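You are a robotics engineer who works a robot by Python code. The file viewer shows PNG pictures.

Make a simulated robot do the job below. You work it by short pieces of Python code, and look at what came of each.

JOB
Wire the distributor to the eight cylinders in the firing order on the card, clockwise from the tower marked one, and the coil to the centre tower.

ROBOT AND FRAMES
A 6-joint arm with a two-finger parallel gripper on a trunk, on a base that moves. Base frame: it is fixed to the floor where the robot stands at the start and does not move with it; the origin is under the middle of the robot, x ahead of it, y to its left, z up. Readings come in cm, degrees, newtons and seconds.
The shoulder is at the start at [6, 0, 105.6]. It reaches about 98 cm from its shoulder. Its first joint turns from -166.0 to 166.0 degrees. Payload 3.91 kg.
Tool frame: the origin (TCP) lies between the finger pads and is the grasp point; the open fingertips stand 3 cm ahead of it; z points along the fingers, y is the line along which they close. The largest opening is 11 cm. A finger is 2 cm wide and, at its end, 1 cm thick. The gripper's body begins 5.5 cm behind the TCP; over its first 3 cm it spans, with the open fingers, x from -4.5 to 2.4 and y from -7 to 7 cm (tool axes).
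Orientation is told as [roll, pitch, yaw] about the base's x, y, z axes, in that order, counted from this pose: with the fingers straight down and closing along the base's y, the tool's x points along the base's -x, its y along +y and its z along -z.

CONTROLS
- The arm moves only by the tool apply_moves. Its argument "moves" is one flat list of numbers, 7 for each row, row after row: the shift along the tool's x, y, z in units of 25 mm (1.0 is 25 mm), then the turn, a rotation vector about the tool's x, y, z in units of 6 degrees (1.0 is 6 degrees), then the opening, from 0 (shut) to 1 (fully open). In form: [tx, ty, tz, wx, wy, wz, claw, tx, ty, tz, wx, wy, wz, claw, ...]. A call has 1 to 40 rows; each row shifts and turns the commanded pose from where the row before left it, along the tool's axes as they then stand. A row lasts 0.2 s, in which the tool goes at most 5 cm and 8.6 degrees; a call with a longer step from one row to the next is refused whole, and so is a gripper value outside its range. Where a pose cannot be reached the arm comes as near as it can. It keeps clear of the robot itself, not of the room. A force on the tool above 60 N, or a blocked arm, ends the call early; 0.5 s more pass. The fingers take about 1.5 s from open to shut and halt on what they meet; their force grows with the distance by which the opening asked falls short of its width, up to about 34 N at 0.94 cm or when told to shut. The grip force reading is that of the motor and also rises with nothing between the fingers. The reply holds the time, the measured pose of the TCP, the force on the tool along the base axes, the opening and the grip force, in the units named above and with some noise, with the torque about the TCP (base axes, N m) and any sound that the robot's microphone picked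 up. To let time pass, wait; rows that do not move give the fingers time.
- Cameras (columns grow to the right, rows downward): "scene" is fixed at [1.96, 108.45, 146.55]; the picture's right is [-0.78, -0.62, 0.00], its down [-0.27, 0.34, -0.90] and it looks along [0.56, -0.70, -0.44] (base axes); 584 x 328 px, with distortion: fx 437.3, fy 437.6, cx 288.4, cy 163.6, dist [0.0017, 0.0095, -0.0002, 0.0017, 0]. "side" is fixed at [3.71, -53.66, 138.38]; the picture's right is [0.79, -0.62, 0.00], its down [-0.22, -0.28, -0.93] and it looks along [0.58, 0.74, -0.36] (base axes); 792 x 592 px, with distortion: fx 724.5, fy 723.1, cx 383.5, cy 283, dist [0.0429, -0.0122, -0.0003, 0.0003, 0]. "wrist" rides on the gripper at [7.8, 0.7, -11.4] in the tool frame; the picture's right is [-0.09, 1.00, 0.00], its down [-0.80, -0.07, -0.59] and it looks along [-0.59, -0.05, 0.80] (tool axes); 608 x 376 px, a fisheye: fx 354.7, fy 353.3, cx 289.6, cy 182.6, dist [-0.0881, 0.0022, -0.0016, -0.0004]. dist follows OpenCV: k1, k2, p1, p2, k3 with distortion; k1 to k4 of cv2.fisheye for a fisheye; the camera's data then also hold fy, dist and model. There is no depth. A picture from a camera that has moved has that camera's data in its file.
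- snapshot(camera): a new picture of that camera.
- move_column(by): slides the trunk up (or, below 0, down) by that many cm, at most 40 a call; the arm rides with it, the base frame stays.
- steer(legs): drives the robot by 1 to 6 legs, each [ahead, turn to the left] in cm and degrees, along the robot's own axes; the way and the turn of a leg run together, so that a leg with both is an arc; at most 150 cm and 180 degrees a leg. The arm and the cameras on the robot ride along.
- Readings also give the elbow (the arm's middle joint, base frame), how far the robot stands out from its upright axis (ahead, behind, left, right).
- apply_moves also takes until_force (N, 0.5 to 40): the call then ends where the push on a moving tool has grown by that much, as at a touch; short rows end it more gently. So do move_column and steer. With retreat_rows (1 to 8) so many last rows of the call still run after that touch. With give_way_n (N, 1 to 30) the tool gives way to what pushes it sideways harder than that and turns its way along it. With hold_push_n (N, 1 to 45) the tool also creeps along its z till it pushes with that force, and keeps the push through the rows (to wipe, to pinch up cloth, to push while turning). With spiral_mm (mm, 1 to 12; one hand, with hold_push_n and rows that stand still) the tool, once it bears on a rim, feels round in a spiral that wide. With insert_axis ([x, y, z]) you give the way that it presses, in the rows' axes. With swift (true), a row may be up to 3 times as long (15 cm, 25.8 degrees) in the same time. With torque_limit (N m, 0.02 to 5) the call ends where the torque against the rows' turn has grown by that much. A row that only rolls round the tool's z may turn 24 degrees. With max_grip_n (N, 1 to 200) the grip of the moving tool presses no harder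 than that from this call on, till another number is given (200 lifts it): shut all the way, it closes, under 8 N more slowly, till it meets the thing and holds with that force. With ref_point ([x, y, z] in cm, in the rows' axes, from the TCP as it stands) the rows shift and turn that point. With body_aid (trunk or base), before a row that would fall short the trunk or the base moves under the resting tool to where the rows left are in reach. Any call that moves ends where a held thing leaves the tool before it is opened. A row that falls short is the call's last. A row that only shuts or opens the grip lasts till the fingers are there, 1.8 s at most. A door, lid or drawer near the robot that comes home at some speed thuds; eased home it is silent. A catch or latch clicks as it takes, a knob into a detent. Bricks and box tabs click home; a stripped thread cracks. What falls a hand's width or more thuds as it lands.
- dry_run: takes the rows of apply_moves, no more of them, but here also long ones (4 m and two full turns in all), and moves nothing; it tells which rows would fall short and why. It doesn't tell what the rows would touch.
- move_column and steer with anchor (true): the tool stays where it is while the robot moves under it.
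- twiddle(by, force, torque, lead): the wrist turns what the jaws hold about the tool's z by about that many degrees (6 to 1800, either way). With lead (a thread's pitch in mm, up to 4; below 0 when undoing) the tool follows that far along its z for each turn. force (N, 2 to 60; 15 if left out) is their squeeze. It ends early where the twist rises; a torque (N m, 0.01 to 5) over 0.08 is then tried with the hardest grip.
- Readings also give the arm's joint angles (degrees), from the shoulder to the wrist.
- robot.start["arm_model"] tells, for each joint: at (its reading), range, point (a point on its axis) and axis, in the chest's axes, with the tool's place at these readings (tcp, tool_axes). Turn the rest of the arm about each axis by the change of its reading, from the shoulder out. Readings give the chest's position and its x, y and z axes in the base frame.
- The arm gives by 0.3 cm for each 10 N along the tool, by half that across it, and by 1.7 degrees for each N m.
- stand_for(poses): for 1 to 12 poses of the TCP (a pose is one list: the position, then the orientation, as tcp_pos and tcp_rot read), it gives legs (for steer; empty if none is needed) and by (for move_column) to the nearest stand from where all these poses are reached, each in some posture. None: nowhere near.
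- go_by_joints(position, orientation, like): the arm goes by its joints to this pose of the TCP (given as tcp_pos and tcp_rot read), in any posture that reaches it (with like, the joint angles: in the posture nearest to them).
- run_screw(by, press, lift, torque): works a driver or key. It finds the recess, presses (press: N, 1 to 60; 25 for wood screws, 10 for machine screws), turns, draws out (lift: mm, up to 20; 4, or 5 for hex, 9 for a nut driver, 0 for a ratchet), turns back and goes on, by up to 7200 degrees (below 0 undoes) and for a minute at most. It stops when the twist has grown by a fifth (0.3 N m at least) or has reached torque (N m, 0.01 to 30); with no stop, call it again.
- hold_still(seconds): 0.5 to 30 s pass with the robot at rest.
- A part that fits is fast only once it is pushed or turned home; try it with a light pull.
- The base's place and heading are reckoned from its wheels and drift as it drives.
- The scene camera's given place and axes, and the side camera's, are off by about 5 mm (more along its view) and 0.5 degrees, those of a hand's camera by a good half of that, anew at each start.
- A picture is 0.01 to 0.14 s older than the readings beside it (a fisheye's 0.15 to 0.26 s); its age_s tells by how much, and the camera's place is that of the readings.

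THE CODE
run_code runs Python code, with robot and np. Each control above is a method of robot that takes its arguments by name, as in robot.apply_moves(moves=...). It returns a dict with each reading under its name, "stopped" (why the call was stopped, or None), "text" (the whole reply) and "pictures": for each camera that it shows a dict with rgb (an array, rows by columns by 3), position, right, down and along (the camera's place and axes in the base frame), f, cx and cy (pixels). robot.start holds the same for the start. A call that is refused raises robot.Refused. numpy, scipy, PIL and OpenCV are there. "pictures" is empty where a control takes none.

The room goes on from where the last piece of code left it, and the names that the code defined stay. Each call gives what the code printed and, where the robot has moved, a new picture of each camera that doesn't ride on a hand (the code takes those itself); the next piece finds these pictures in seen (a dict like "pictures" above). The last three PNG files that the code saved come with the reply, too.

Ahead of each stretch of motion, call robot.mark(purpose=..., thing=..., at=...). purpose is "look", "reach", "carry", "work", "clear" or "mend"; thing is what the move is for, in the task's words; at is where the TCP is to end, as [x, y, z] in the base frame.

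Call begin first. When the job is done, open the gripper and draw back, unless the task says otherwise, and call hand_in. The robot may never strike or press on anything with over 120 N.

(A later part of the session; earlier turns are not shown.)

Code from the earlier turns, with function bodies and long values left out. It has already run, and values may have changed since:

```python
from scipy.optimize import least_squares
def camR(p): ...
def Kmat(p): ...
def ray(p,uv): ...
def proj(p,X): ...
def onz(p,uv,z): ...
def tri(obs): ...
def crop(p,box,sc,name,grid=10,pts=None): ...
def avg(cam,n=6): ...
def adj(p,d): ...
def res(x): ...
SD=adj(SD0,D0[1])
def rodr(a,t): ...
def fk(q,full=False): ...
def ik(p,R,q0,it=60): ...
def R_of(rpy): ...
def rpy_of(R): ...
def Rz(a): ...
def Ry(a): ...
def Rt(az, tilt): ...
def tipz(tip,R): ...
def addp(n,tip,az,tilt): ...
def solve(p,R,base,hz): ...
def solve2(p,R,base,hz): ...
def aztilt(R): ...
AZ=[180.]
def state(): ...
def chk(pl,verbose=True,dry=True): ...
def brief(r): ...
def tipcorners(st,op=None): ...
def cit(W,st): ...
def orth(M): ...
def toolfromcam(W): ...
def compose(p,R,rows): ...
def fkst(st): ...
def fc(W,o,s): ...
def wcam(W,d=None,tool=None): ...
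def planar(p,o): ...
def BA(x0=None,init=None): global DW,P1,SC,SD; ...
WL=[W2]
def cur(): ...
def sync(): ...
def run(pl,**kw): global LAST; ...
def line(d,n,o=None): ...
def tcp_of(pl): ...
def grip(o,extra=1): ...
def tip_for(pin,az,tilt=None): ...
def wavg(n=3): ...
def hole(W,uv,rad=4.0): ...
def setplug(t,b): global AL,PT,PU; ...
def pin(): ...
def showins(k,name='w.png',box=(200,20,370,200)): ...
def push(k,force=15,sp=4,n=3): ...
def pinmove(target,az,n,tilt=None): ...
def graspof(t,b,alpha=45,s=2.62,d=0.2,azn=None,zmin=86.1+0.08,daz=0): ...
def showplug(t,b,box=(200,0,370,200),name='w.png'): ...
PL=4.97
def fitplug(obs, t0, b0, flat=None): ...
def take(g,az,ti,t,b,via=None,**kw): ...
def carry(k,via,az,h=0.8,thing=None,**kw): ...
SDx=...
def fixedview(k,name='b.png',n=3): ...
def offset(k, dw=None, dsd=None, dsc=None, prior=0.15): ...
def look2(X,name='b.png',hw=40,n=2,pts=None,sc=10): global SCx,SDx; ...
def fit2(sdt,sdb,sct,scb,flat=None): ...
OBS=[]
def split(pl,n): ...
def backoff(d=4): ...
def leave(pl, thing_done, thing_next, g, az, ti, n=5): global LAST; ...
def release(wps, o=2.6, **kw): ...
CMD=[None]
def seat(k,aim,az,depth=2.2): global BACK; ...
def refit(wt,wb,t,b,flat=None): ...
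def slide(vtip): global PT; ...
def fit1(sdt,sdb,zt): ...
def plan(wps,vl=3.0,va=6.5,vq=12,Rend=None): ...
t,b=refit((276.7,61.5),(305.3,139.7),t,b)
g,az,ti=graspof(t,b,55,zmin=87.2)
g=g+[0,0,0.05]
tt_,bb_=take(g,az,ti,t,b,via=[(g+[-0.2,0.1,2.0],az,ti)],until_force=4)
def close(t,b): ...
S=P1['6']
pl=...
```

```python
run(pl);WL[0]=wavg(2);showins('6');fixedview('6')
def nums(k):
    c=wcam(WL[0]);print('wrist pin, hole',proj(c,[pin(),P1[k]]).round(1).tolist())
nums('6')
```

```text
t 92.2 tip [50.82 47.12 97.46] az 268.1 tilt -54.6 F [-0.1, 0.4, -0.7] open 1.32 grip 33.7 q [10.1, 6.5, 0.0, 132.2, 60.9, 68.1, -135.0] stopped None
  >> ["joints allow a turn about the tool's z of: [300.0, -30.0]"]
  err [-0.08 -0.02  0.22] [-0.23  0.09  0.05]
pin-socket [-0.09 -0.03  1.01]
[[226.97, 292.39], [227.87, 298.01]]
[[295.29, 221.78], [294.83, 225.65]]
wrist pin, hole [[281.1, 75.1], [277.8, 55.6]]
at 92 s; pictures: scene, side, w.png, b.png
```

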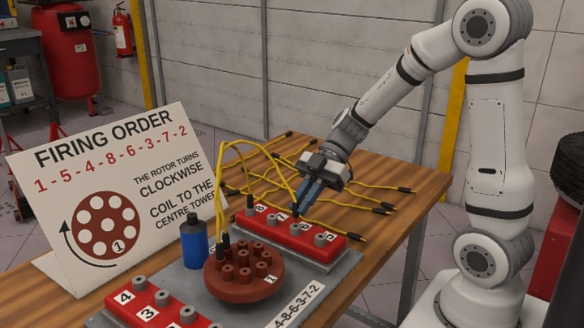

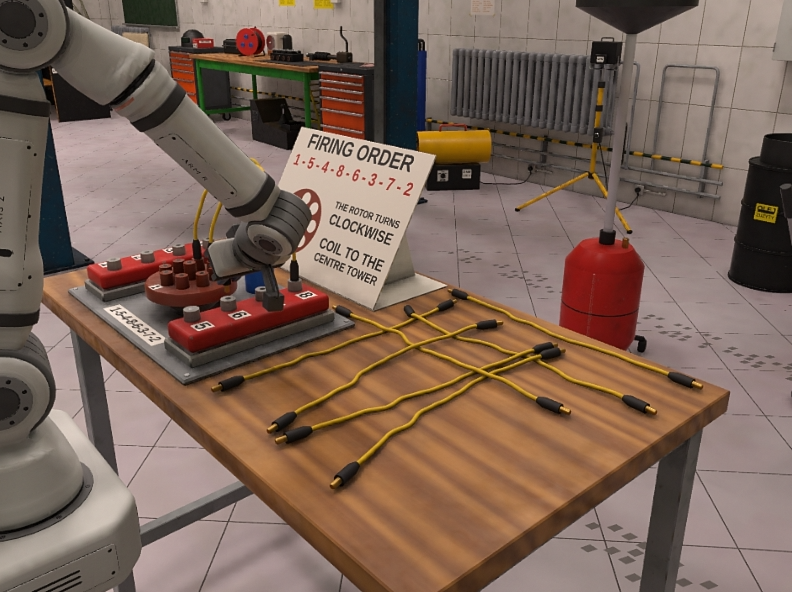

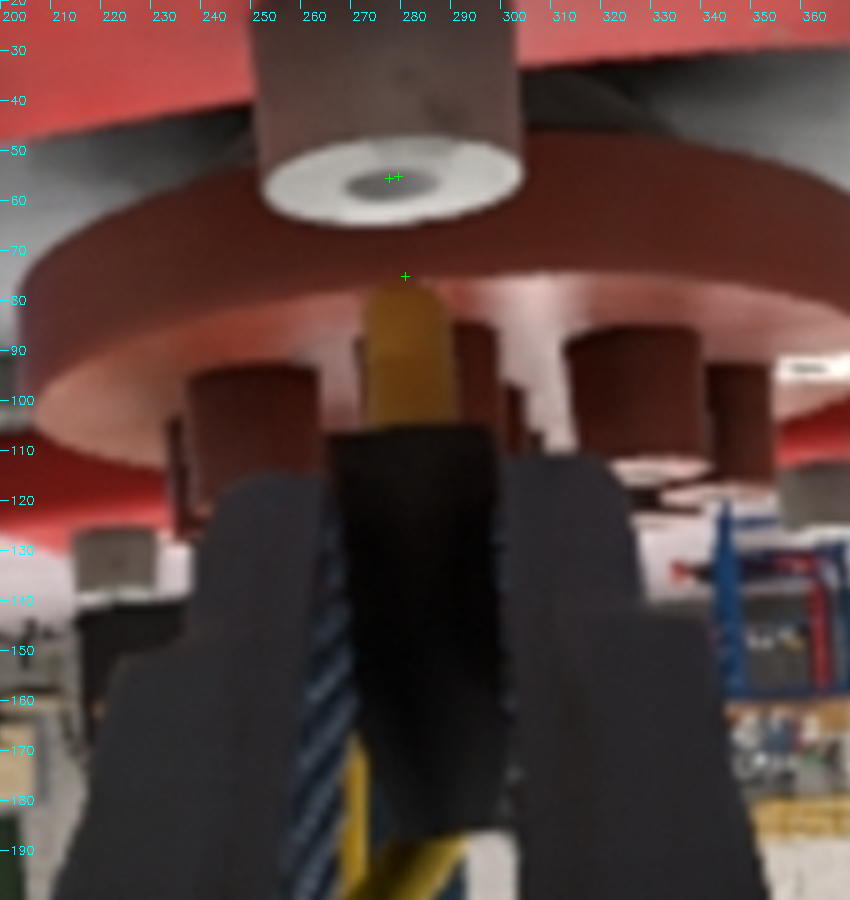

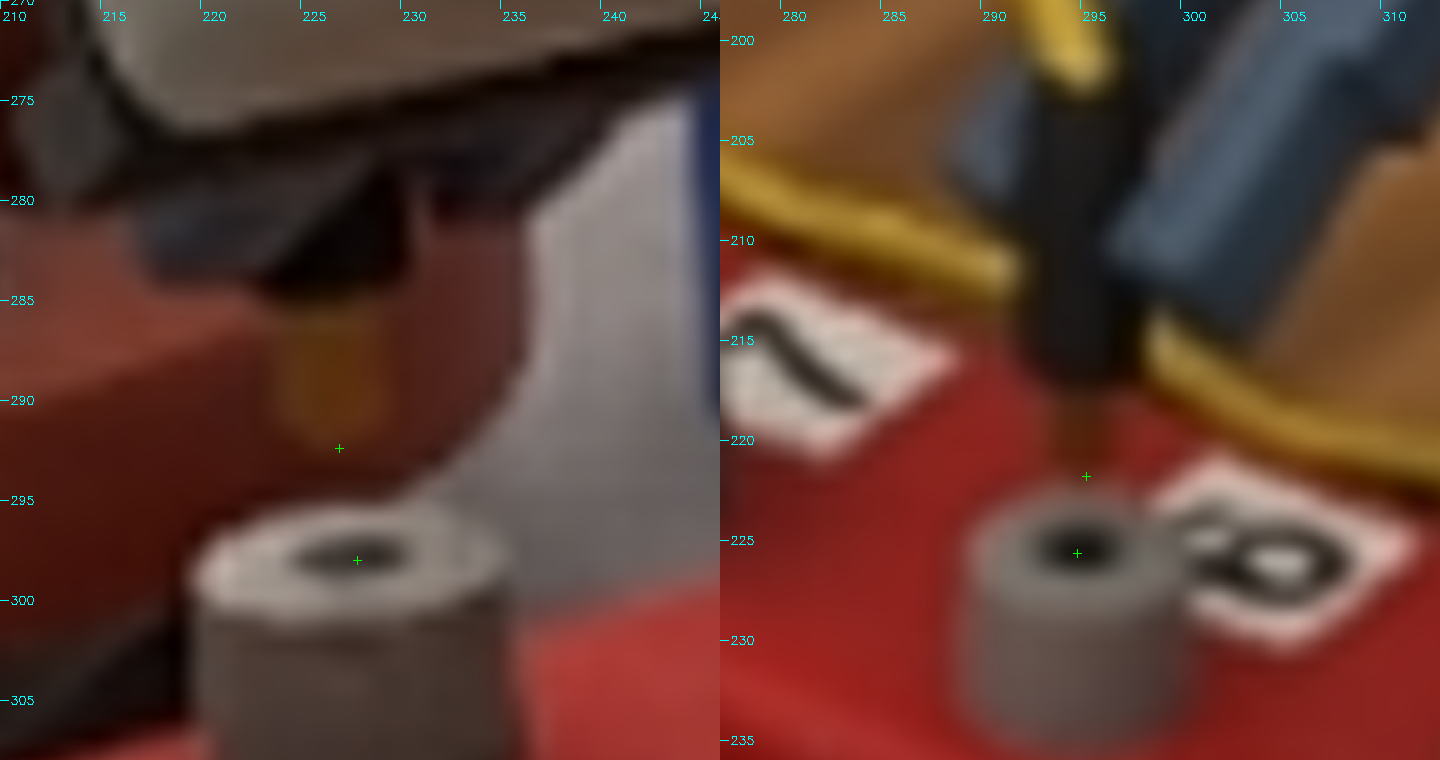

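```python
aim=offset('6',dw=-0.8,dsd=-0.05,dsc=-0.46);slide(77.3)
r=seat('6',aim,268);showins('6',name='a.png')
def seated(r,aim): return 'snap' in r['text'] and (pin()-aim)[2]<-1.2
if seated(r,aim):
    t,b=fit2((268.7,430.8),(296.2,413.2),(391,212.7),(371.6,208.7),0.1)
    g,az,ti=graspof(t,b,43,azn=200,zmin=86.18)
    pl=release([backoff(4),((50,31,99),230,-5,3.0),(g+[0.8,0.2,3.5],az,ti)])
    leave(pl,'second lead, seated in cylinder 6','third lead, plug for the distributor',g,az,ti);showplug(t,b)
```

```text
delta [0.04 0.08] true offset [-0.05  0.05]
slide -0.11
t 93.1 tip [50.87 47.15 96.6 ] az 268.1 tilt -55.4 F [-0.5, 0.4, -0.5] open 1.32 grip 33.5 q [10.4, 7.9, 0.0, 132.8, 61.9, 67.9, -137.2] stopped None
  >> ["joints allow a turn about the tool's z of: [310.0, -30.0]"]
  err [ 0.01  0.07 -0.02] [ 0.52 -0.05  0.12]
  off [0.   0.11 0.25]
t 95.4 tip [50.84 47.06 95.01] az 268.2 tilt -55.8 F [-3.8, 1.1, 3.2] open 1.32 grip 33.5 q [10.6, 10.2, 0.0, 133.5, 62.9, 67.1, -140.0] stopped stopped in row 7: the force on the tool changed by as much as was asked; the commanded pose now lies on the row's line, as far along as the tool got
  >> ["joints allow a turn about the tool's z of: [310.0, -30.0]", 'heard: snap', "stopped in row 7: the force on the tool changed by as much as was asked; the commanded pose now lies on the row's line, as far along as the tool got"]
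pin-socket [-0.03  0.04 -1.34]
pin-socket [-0.08 -0.05 -1.34]
tip [41.91 18.91 86.79] back [46.72 20.17 86.9 ] res [ 0.4 -0.2 -0.3  0.4 -0.3  0.6  0.1 -0.3  0.   0.3 -0.1]
grasp [44.45 19.57 86.9 ] az 194.6 tilt 45.7 pitch 1.3 depth -0.05
rows 23 qmin [   6.   -8.  114.  -18.   54. -140.] qmax [ 20.  24. 134.  63.  85. -17.] maxstep [ 4.  4.  2.  7.  4. 10.] end [ 13.  24. 114. -18.  85. -17.] ikerr 0.000
t 101.8 tip [45.02 19.52 90.79] az 194.2 tilt 45.8 F [0.3, -0.7, -0.3] open 2.95 grip 0.1 q [12.6, 23.9, 0.0, 114.1, -18.8, 84.8, -15.6] stopped None
  >> ["joints allow a turn about the tool's z of: [180.0, -150.0]"]
  err [-0.23 -0.22  0.39] [-1.24 -0.26 -0.4 ]
proj [[291.5, 100.6], [297.7, 184.9]]
at 102 s; pictures: scene, side, a.png, w.png
```

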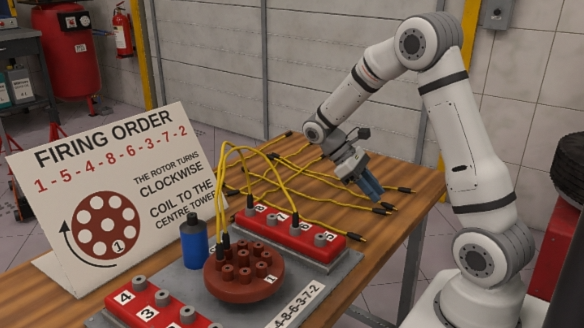

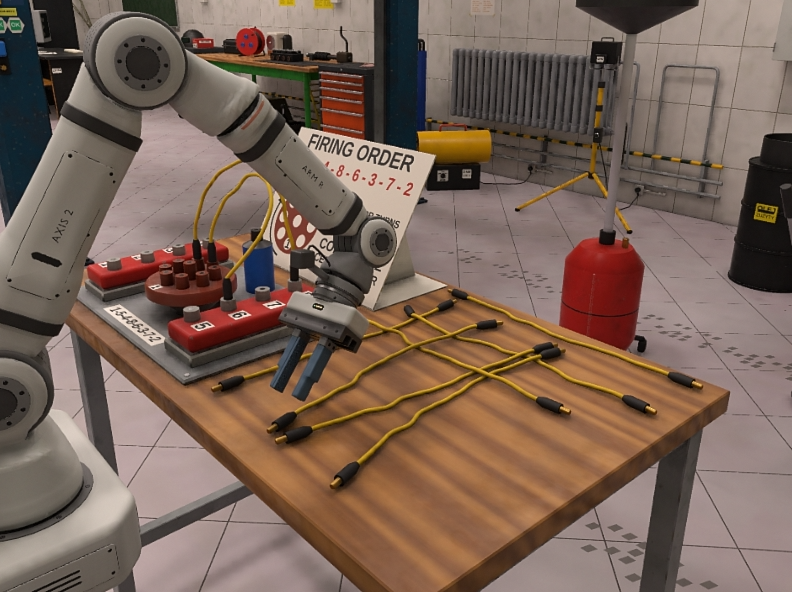

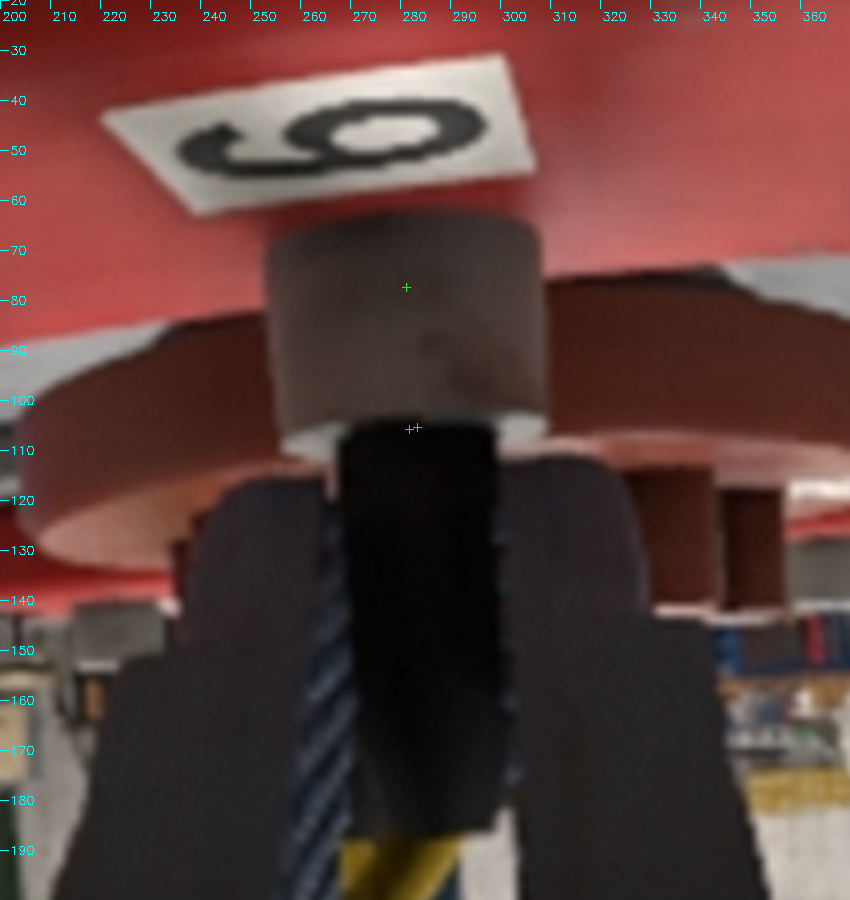

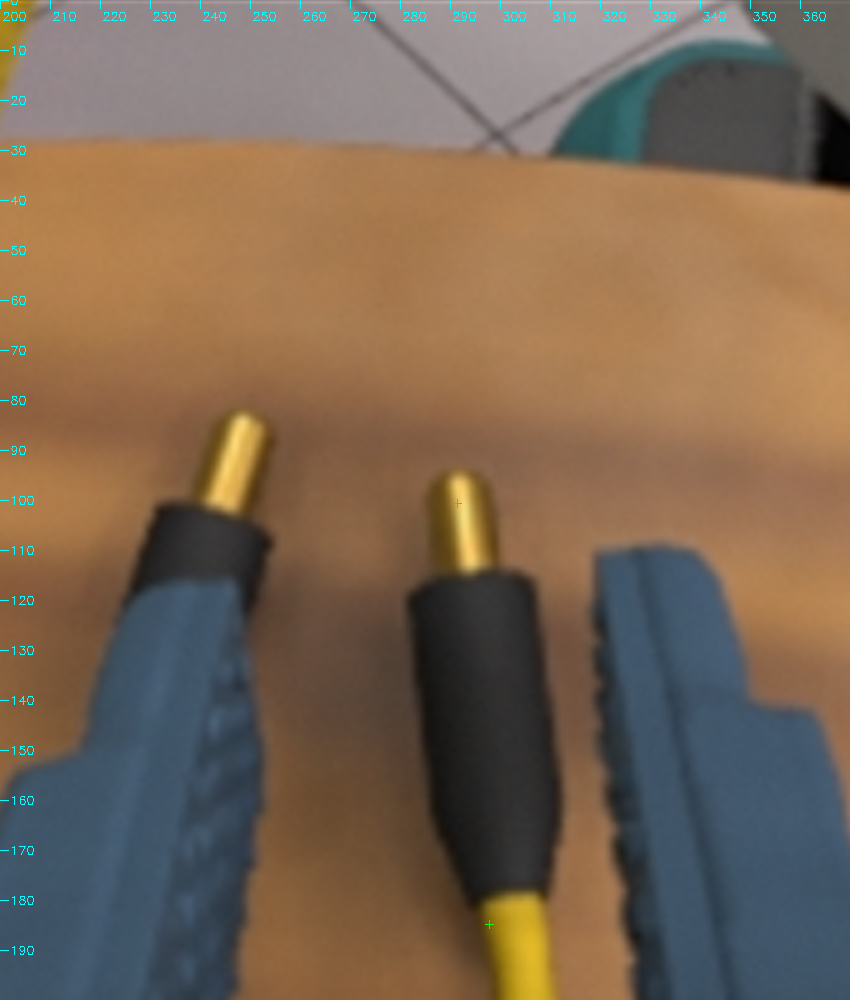

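```python
def refit(wt,wb,t0,b0,flat=None,extra=()):
    c=wcam(WL[0]);wo=[(c,0,wt,.5),(c,PL,wb,.5)]+list(extra)
    def f(x):
        t=x[:3];u=x[3:6]/np.linalg.norm(x[3:6])
        r=[(proj(c,t-u*s)-np.array(uv))/sg for c,s,uv,sg in wo]+[(proj(c,t+x[6:]-u*s)-np.array(uv))/sg for c,s,uv,sg in OBS]+[[np.linalg.norm(x[3:6])-1],x[6:]/[.25,.25,.08]]
        if flat is not None: r.append([((t-u*2.7)[2]-86.82)/flat,(u[2]+0.02)/(flat*0.4)])
        return np.concatenate(r)
    u0=np.array(t0)-b0;so=least_squares(f,np.r_[t0,u0/np.linalg.norm(u0),0,0,0]);t=so.x[:3];u=so.x[3:6]/np.linalg.norm(so.x[3:6])
    print('tip',t,'back',t-u*PL,'off',so.x[6:],'res',so.fun.round(1));return t,t-u*PL
t,b=refit((291.7,94.7),(302.3,179.2),t,b,0.1)
g,az,ti=graspof(t,b,44,zmin=86.18)
tt_,bb_=take(g,az,ti,t,b,until_force=4);print(tt_,bb_);showplug(t,b,(200,30,370,220))
```

```text
tip [41.61 18.89 86.9 ] back [46.36 20.34 86.88] off [ 0.3  -0.11 -0.  ] res [ 0.3  0.8 -0.3 -0.5  0.9 -0.6 -1.2  0.5  0.1 -0.1  0.2  0.1 -0.   1.2 -0.4 -0.   0.7  0.6]
grasp [44.11 19.65 86.9 ] az 197.0 tilt 46.2 pitch -0.2 depth -0.01
t 104.0 tip [44.17 19.74 86.87] az 197.2 tilt 46.1 F [0.4, -0.2, 0.2] open 2.95 grip 0.1 q [12.1, 27.1, 0.0, 117.2, -20.0, 79.0, -16.1] stopped None
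  >> ["joints allow a turn about the tool's z of: [180.0, -150.0]"]
  err [ 0.05  0.09 -0.03] [ 0.06 -0.11  0.18]
[ 1.89 -0.06  4.93] [-1.57 -0.07  1.36]
proj [[280.3, 78.2], [286.2, 182.3]]
at 104 s; pictures: scene, side, w.png
```

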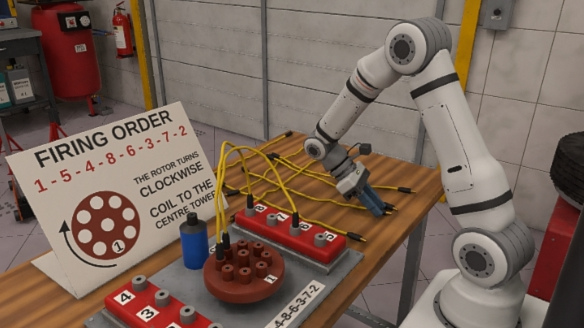

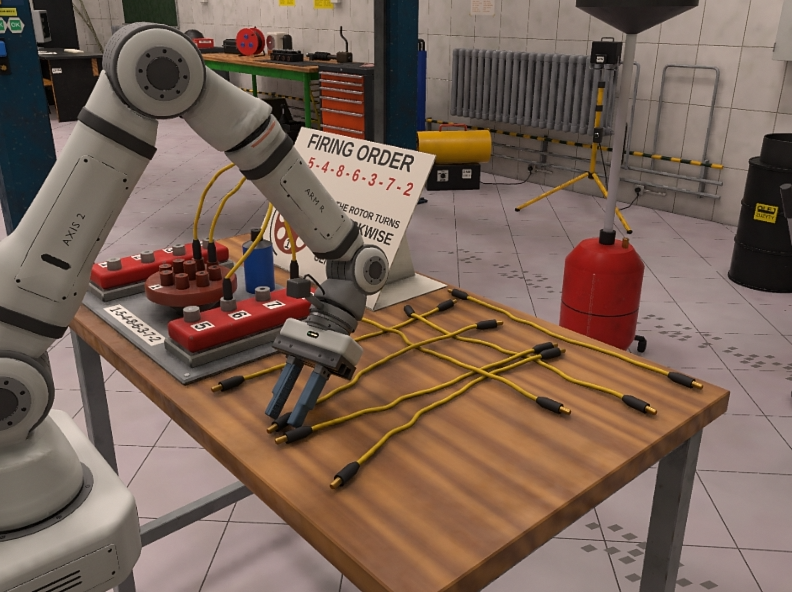

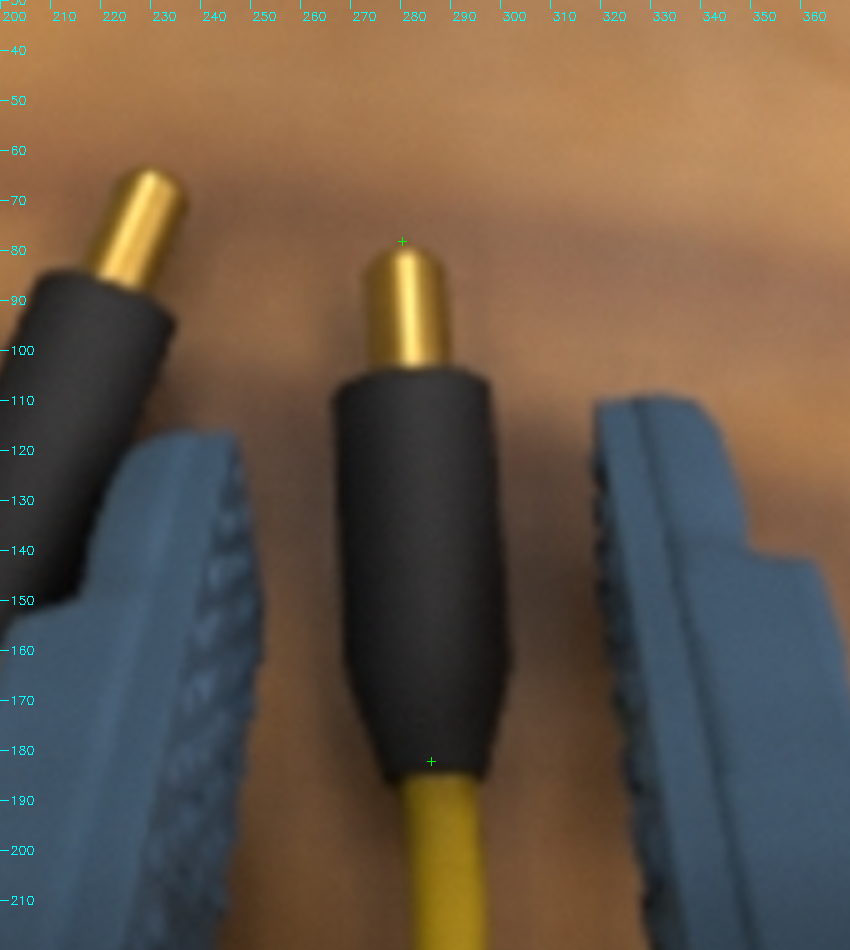

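```python
ok=close(t,b);slide(80.3)
S=P1['F']
pl=carry('F',[(g+[-1,1,5],196,42),((35.5,38,101),193,22),((37.5,53,104),192,-10),(tip_for(S+[-4,-1,4],192),192,-38)],192,thing='third lead to the sixth tower clockwise from one')
```

```text
t 104.8 tip [44.19 19.73 86.85] az 197.2 tilt 46.1 F [0.0, -0.3, 0.6] open 1.39 grip 34.0 q [12.0, 27.1, 0.0, 117.2, -20.0, 79.0, -16.1] stopped None
  >> ['mean force: [0.0, 0.06, 0.06]', "joints allow a turn about the tool's z of: [180.0, -150.0]"]
alpha 44.12209564870462
[1.92 0.02 4.93] [-1.54  0.02  1.36]
slide -0.15
rows 24 qmin [-48. -19. 117. -70.  23. -18.] qmax [ 12.  27. 134.   2.  85.  93.] maxstep [ 6.  5.  2. 12.  7. 11.] end [-43.  -1. 134. -70.  23.  93.] ikerr 0.000
every row is in reach
at 105 s; pictures: scene, side
```

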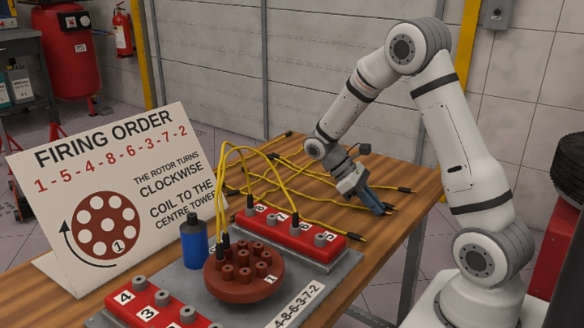

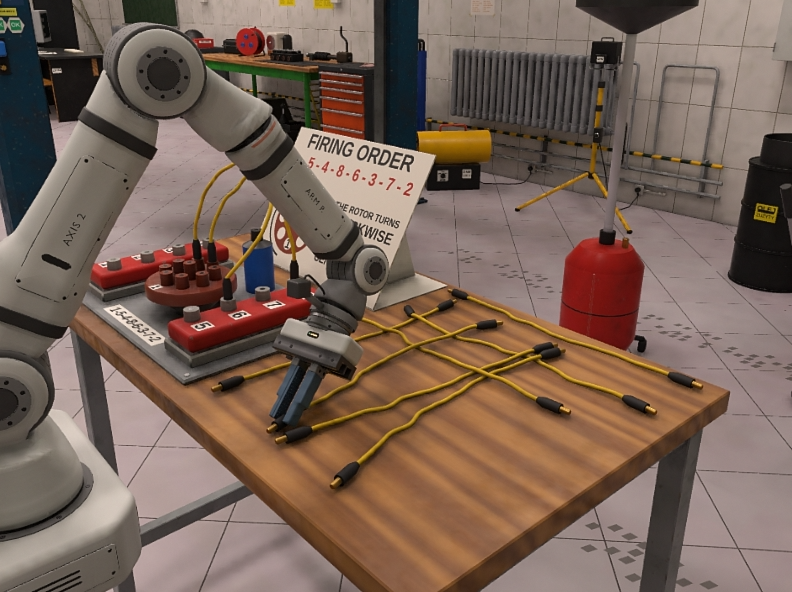

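```python
run(pl);WL[0]=wavg(2);showins('F');fixedview('F');nums('F')
```

```text
t 110.0 tip [54.86 59.51 98.24] az 192.1 tilt -43.9 F [-0.2, -0.5, 0.3] open 1.38 grip 34.3 q [-42.2, -1.0, 0.0, 132.9, -68.5, 22.8, 91.0] stopped None
  >> ["joints allow a turn about the tool's z of: [80.0, -260.0]"]
  err [0.26 0.02 0.07] [0.11 0.26 0.09]
pin-socket [0.24 0.03 0.86]
[[214.87, 261.7], [214.11, 266.64]]
[[240.56, 237.92], [241.71, 241.88]]
wrist pin, hole [[282.2, 80.4], [281.2, 62.5]]
at 112 s; pictures: scene, side, w.png, b.png
```

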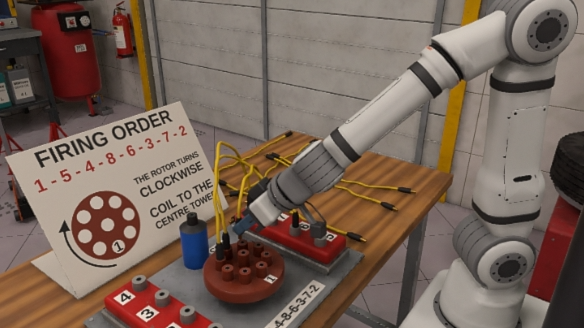

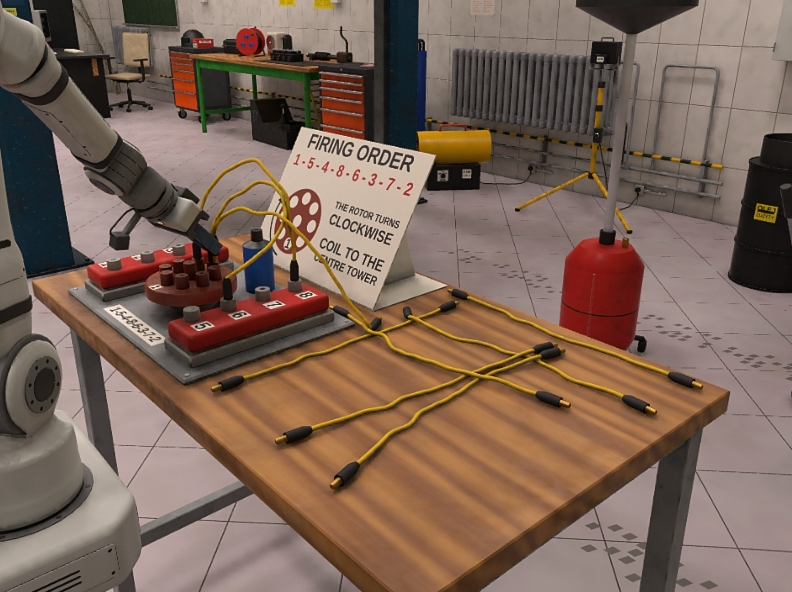

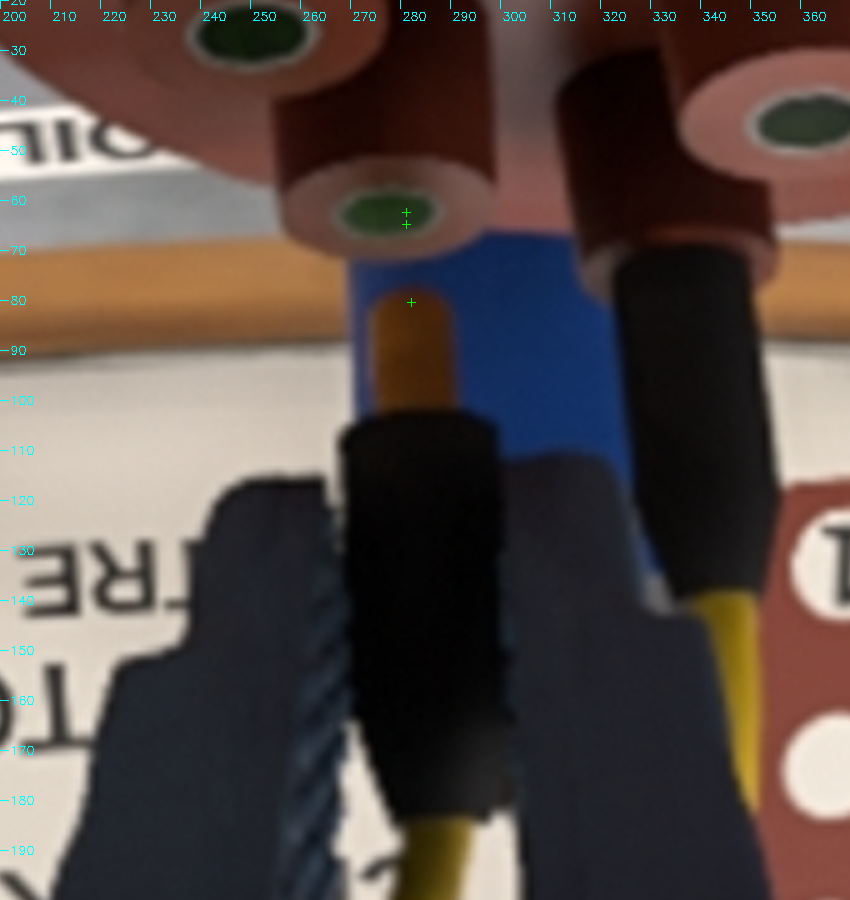

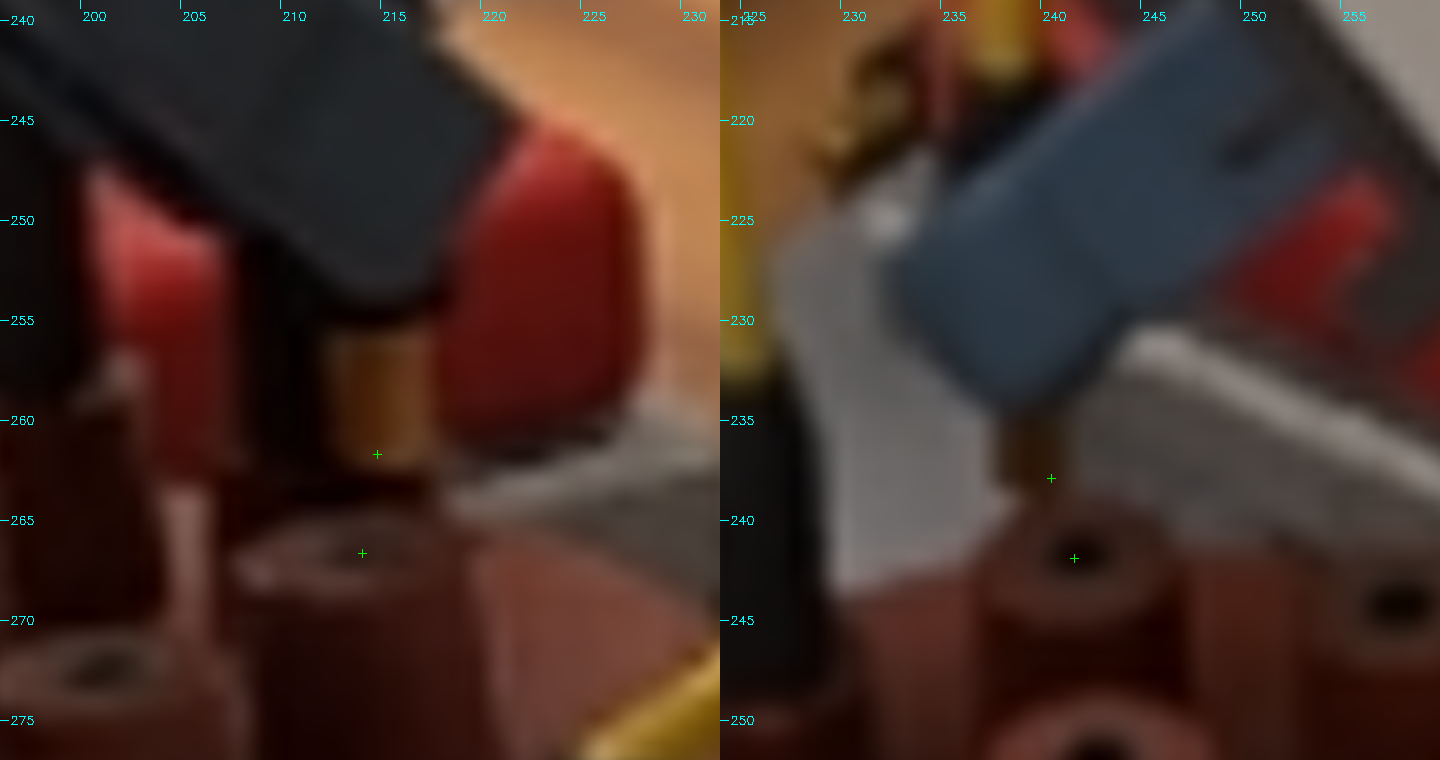

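```python
aim=offset('F',dw=3.9,dsd=0.3,dsc=-0.95);slide(78.3)
r=seat('F',aim,192);showins('F',name='a.png');look2([71,36,87],hw=45,sc=9)
crop(SDx,(180,140,440,360),6,'c.png',20);
```

```text
delta [0.12 0.18] true offset [0.35 0.21]
slide 0.11
t 112.7 tip [54.54 59.2  97.6 ] az 192.0 tilt -43.9 F [0.6, 0.3, -0.3] open 1.38 grip 34.3 q [-42.5, -1.0, 0.0, 134.1, -71.4, 23.0, 94.1] stopped None
  >> ["joints allow a turn about the tool's z of: [70.0, -270.0]"]
  err [ 0.05 -0.1  -0.14] [-0.21  0.19 -0.02]
  off [ 0.04 -0.12  0.1 ]
t 114.6 tip [54.54 59.52 96.11] az 192.1 tilt -45.4 F [3.3, 1.7, 12.5] open 1.38 grip 34.0 q [-42.9, 0.8, 0.0, 136.2, -84.1, 22.5, 107.7] stopped None
  >> ["joints allow a turn about the tool's z of: [60.0, -280.0]", 'heard: snap']
  err [0.   0.2  0.78] [ 0.37 -1.18  0.08]
pin-socket [ 0.1   0.23 -1.38]
pin-socket [-0.01  0.05 -1.38]
box origin 325.0 291.0 scale 9 second panel at 810
box origin 216.0 166.0 scale 9 second panel at 810
at 115 s; pictures: scene, side, a.png, b.png, c.png
```

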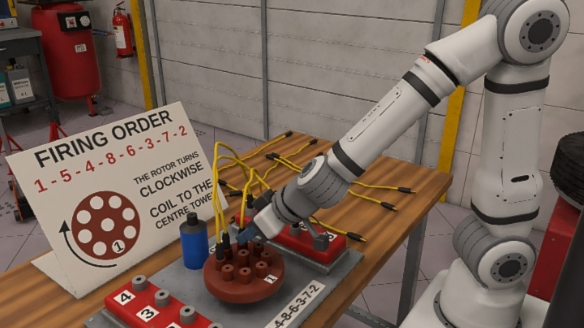

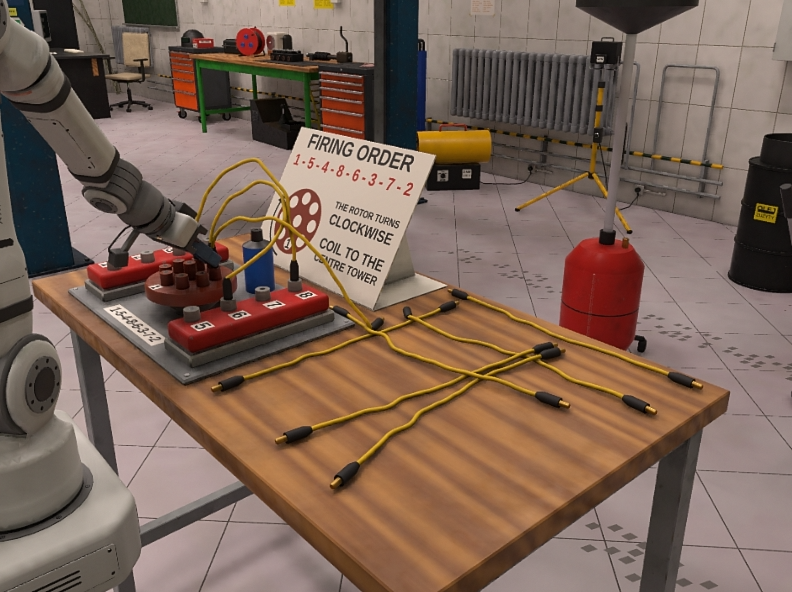

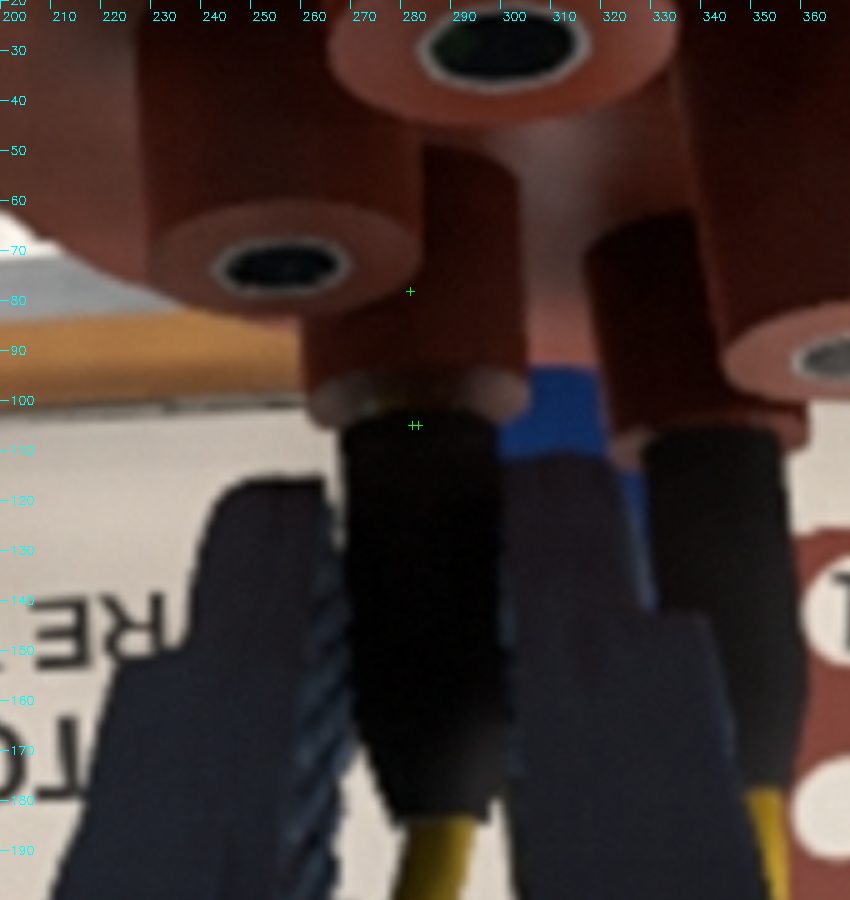

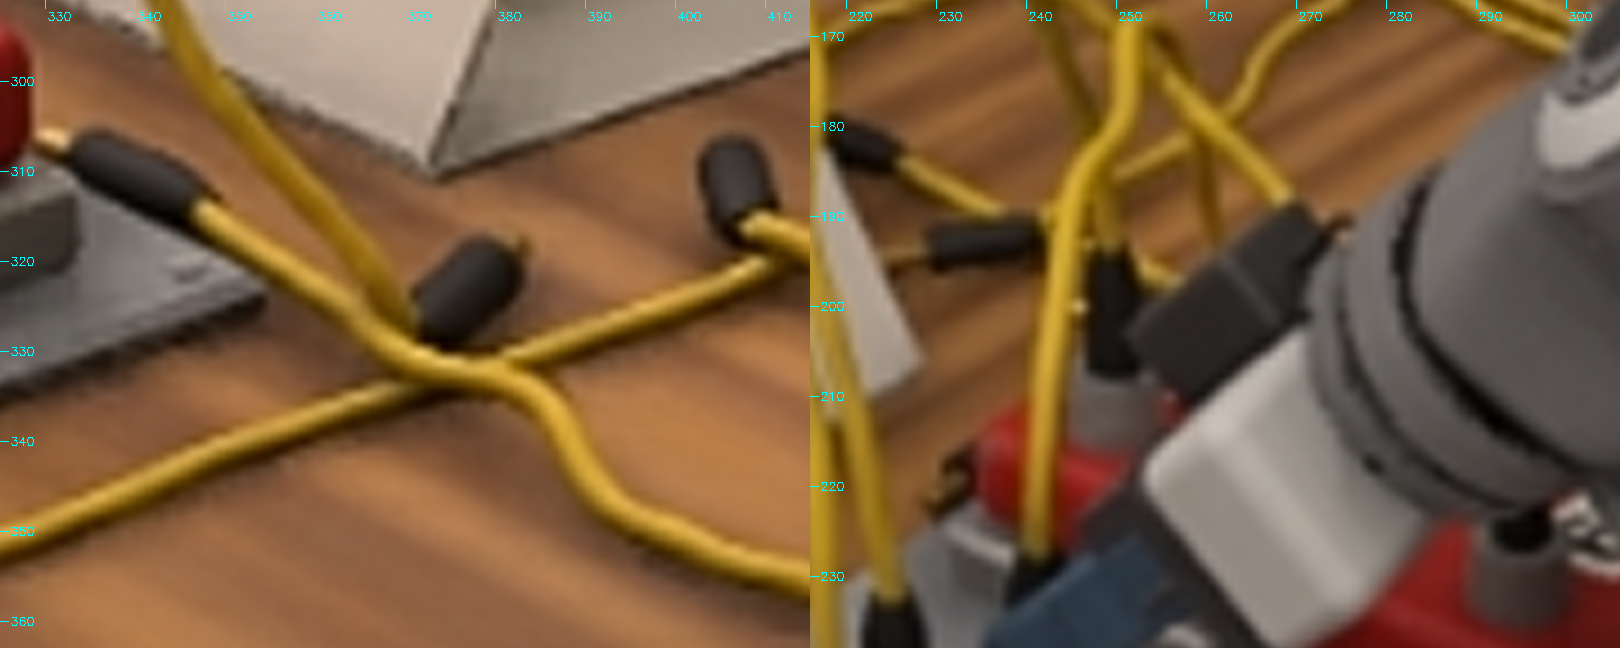

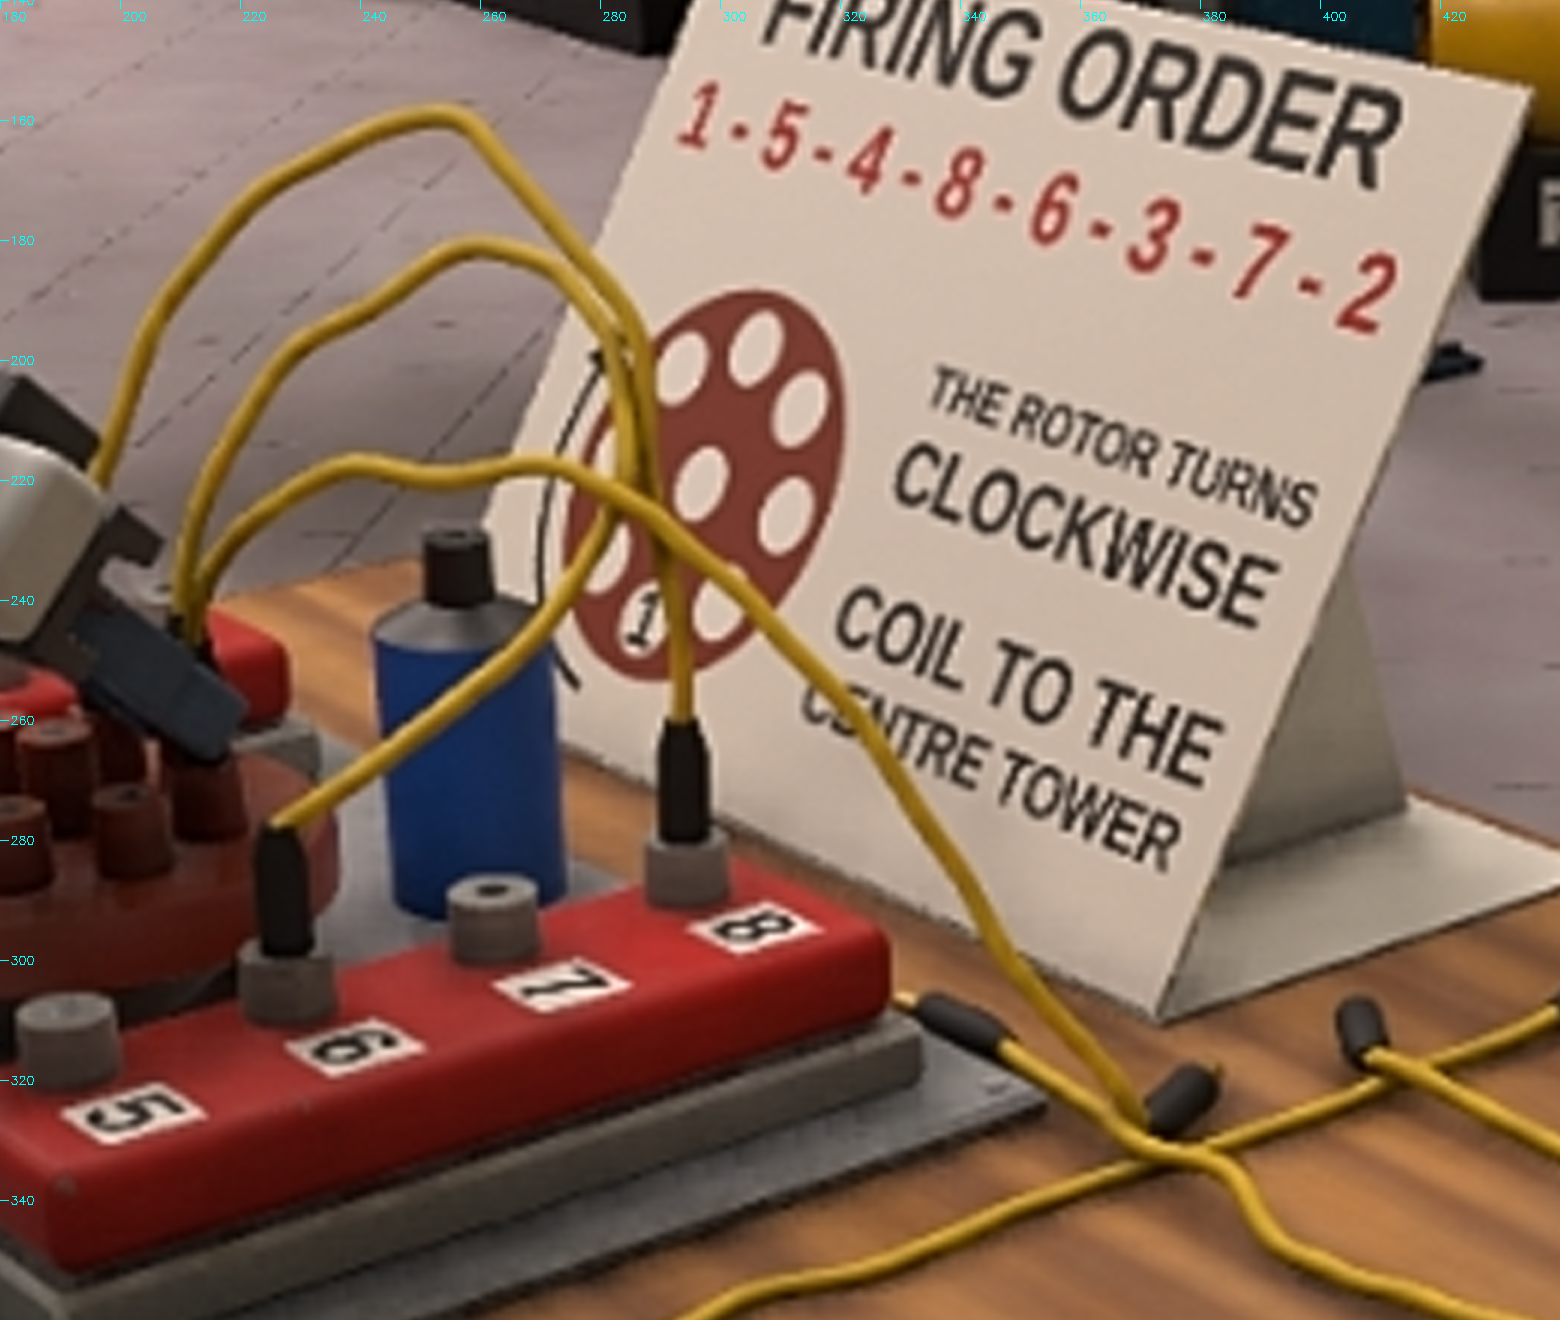

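```python
sync();showins('F',name='a.png')
t,bs=fit1((382.7,318),(371,327),86.6)
print(onz(SD,(371,327),86.9),onz(SD,(382.7,318),86.8))
```

```text
pin-socket [-0.01  0.05 -1.38]
[75.54 38.29 86.6 ] [71.18 35.93 86.96] 29.0 -4.0
[75.54 38.29 86.6 ] [75.82 42.1  83.41] -94.0 40.0
[71.26 36.03 86.9 ] [75.26 37.94 86.8 ]
at 115 s; pictures: a.png
```

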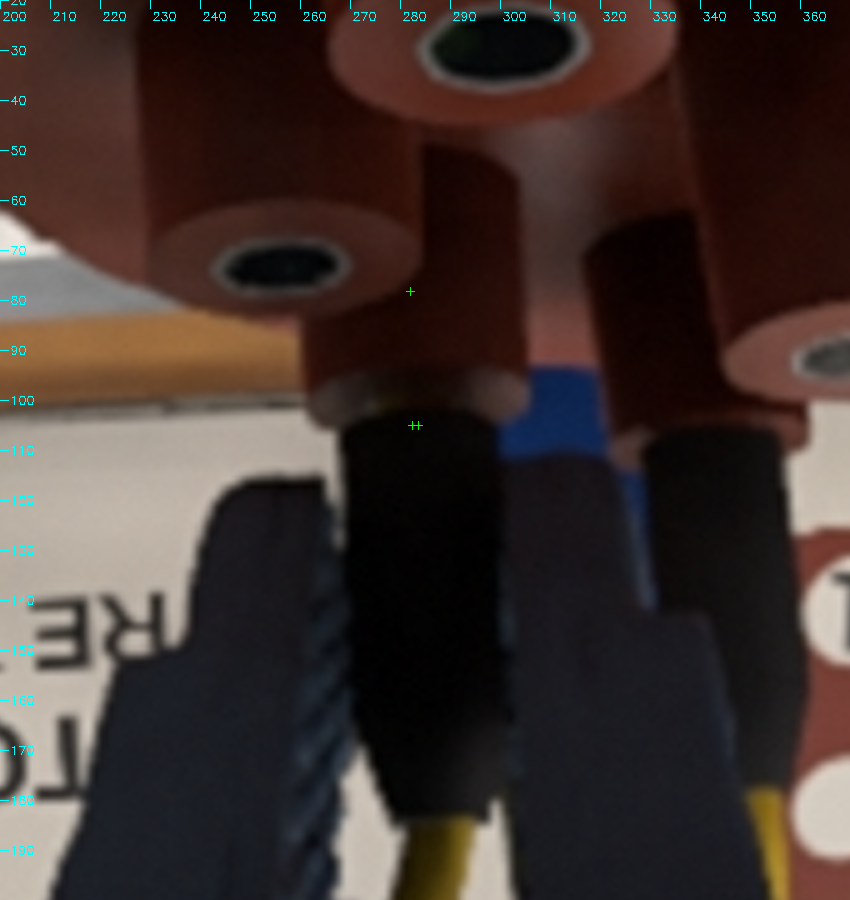

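```python
def ease():
    global BACK
    p,R=CMD[0]
    r=run(dict(rows=np.array([np.r_[R.T@np.array([0,0,BACK])/2.5,0,0,0,0],np.zeros(7)]),poses=None,az=AZ[0],o=0))
    CMD[0]=(p+[0,0,BACK],R);BACK=0;return r
ease();showins('F',name='a.png');
```

```text
t 115.1 tip [54.59 59.44 95.89] az 192.0 tilt -44.6 F [4.1, 0.2, -2.1] open 1.38 grip 34.1 q [-42.9, 0.7, 0.0, 135.7, -81.0, 22.5, 104.7] stopped None
  >> ["joints allow a turn about the tool's z of: [70.0, -270.0]"]
pin-socket [ 0.   -0.04 -1.6 ]
at 115 s; pictures: scene, side, a.png
```

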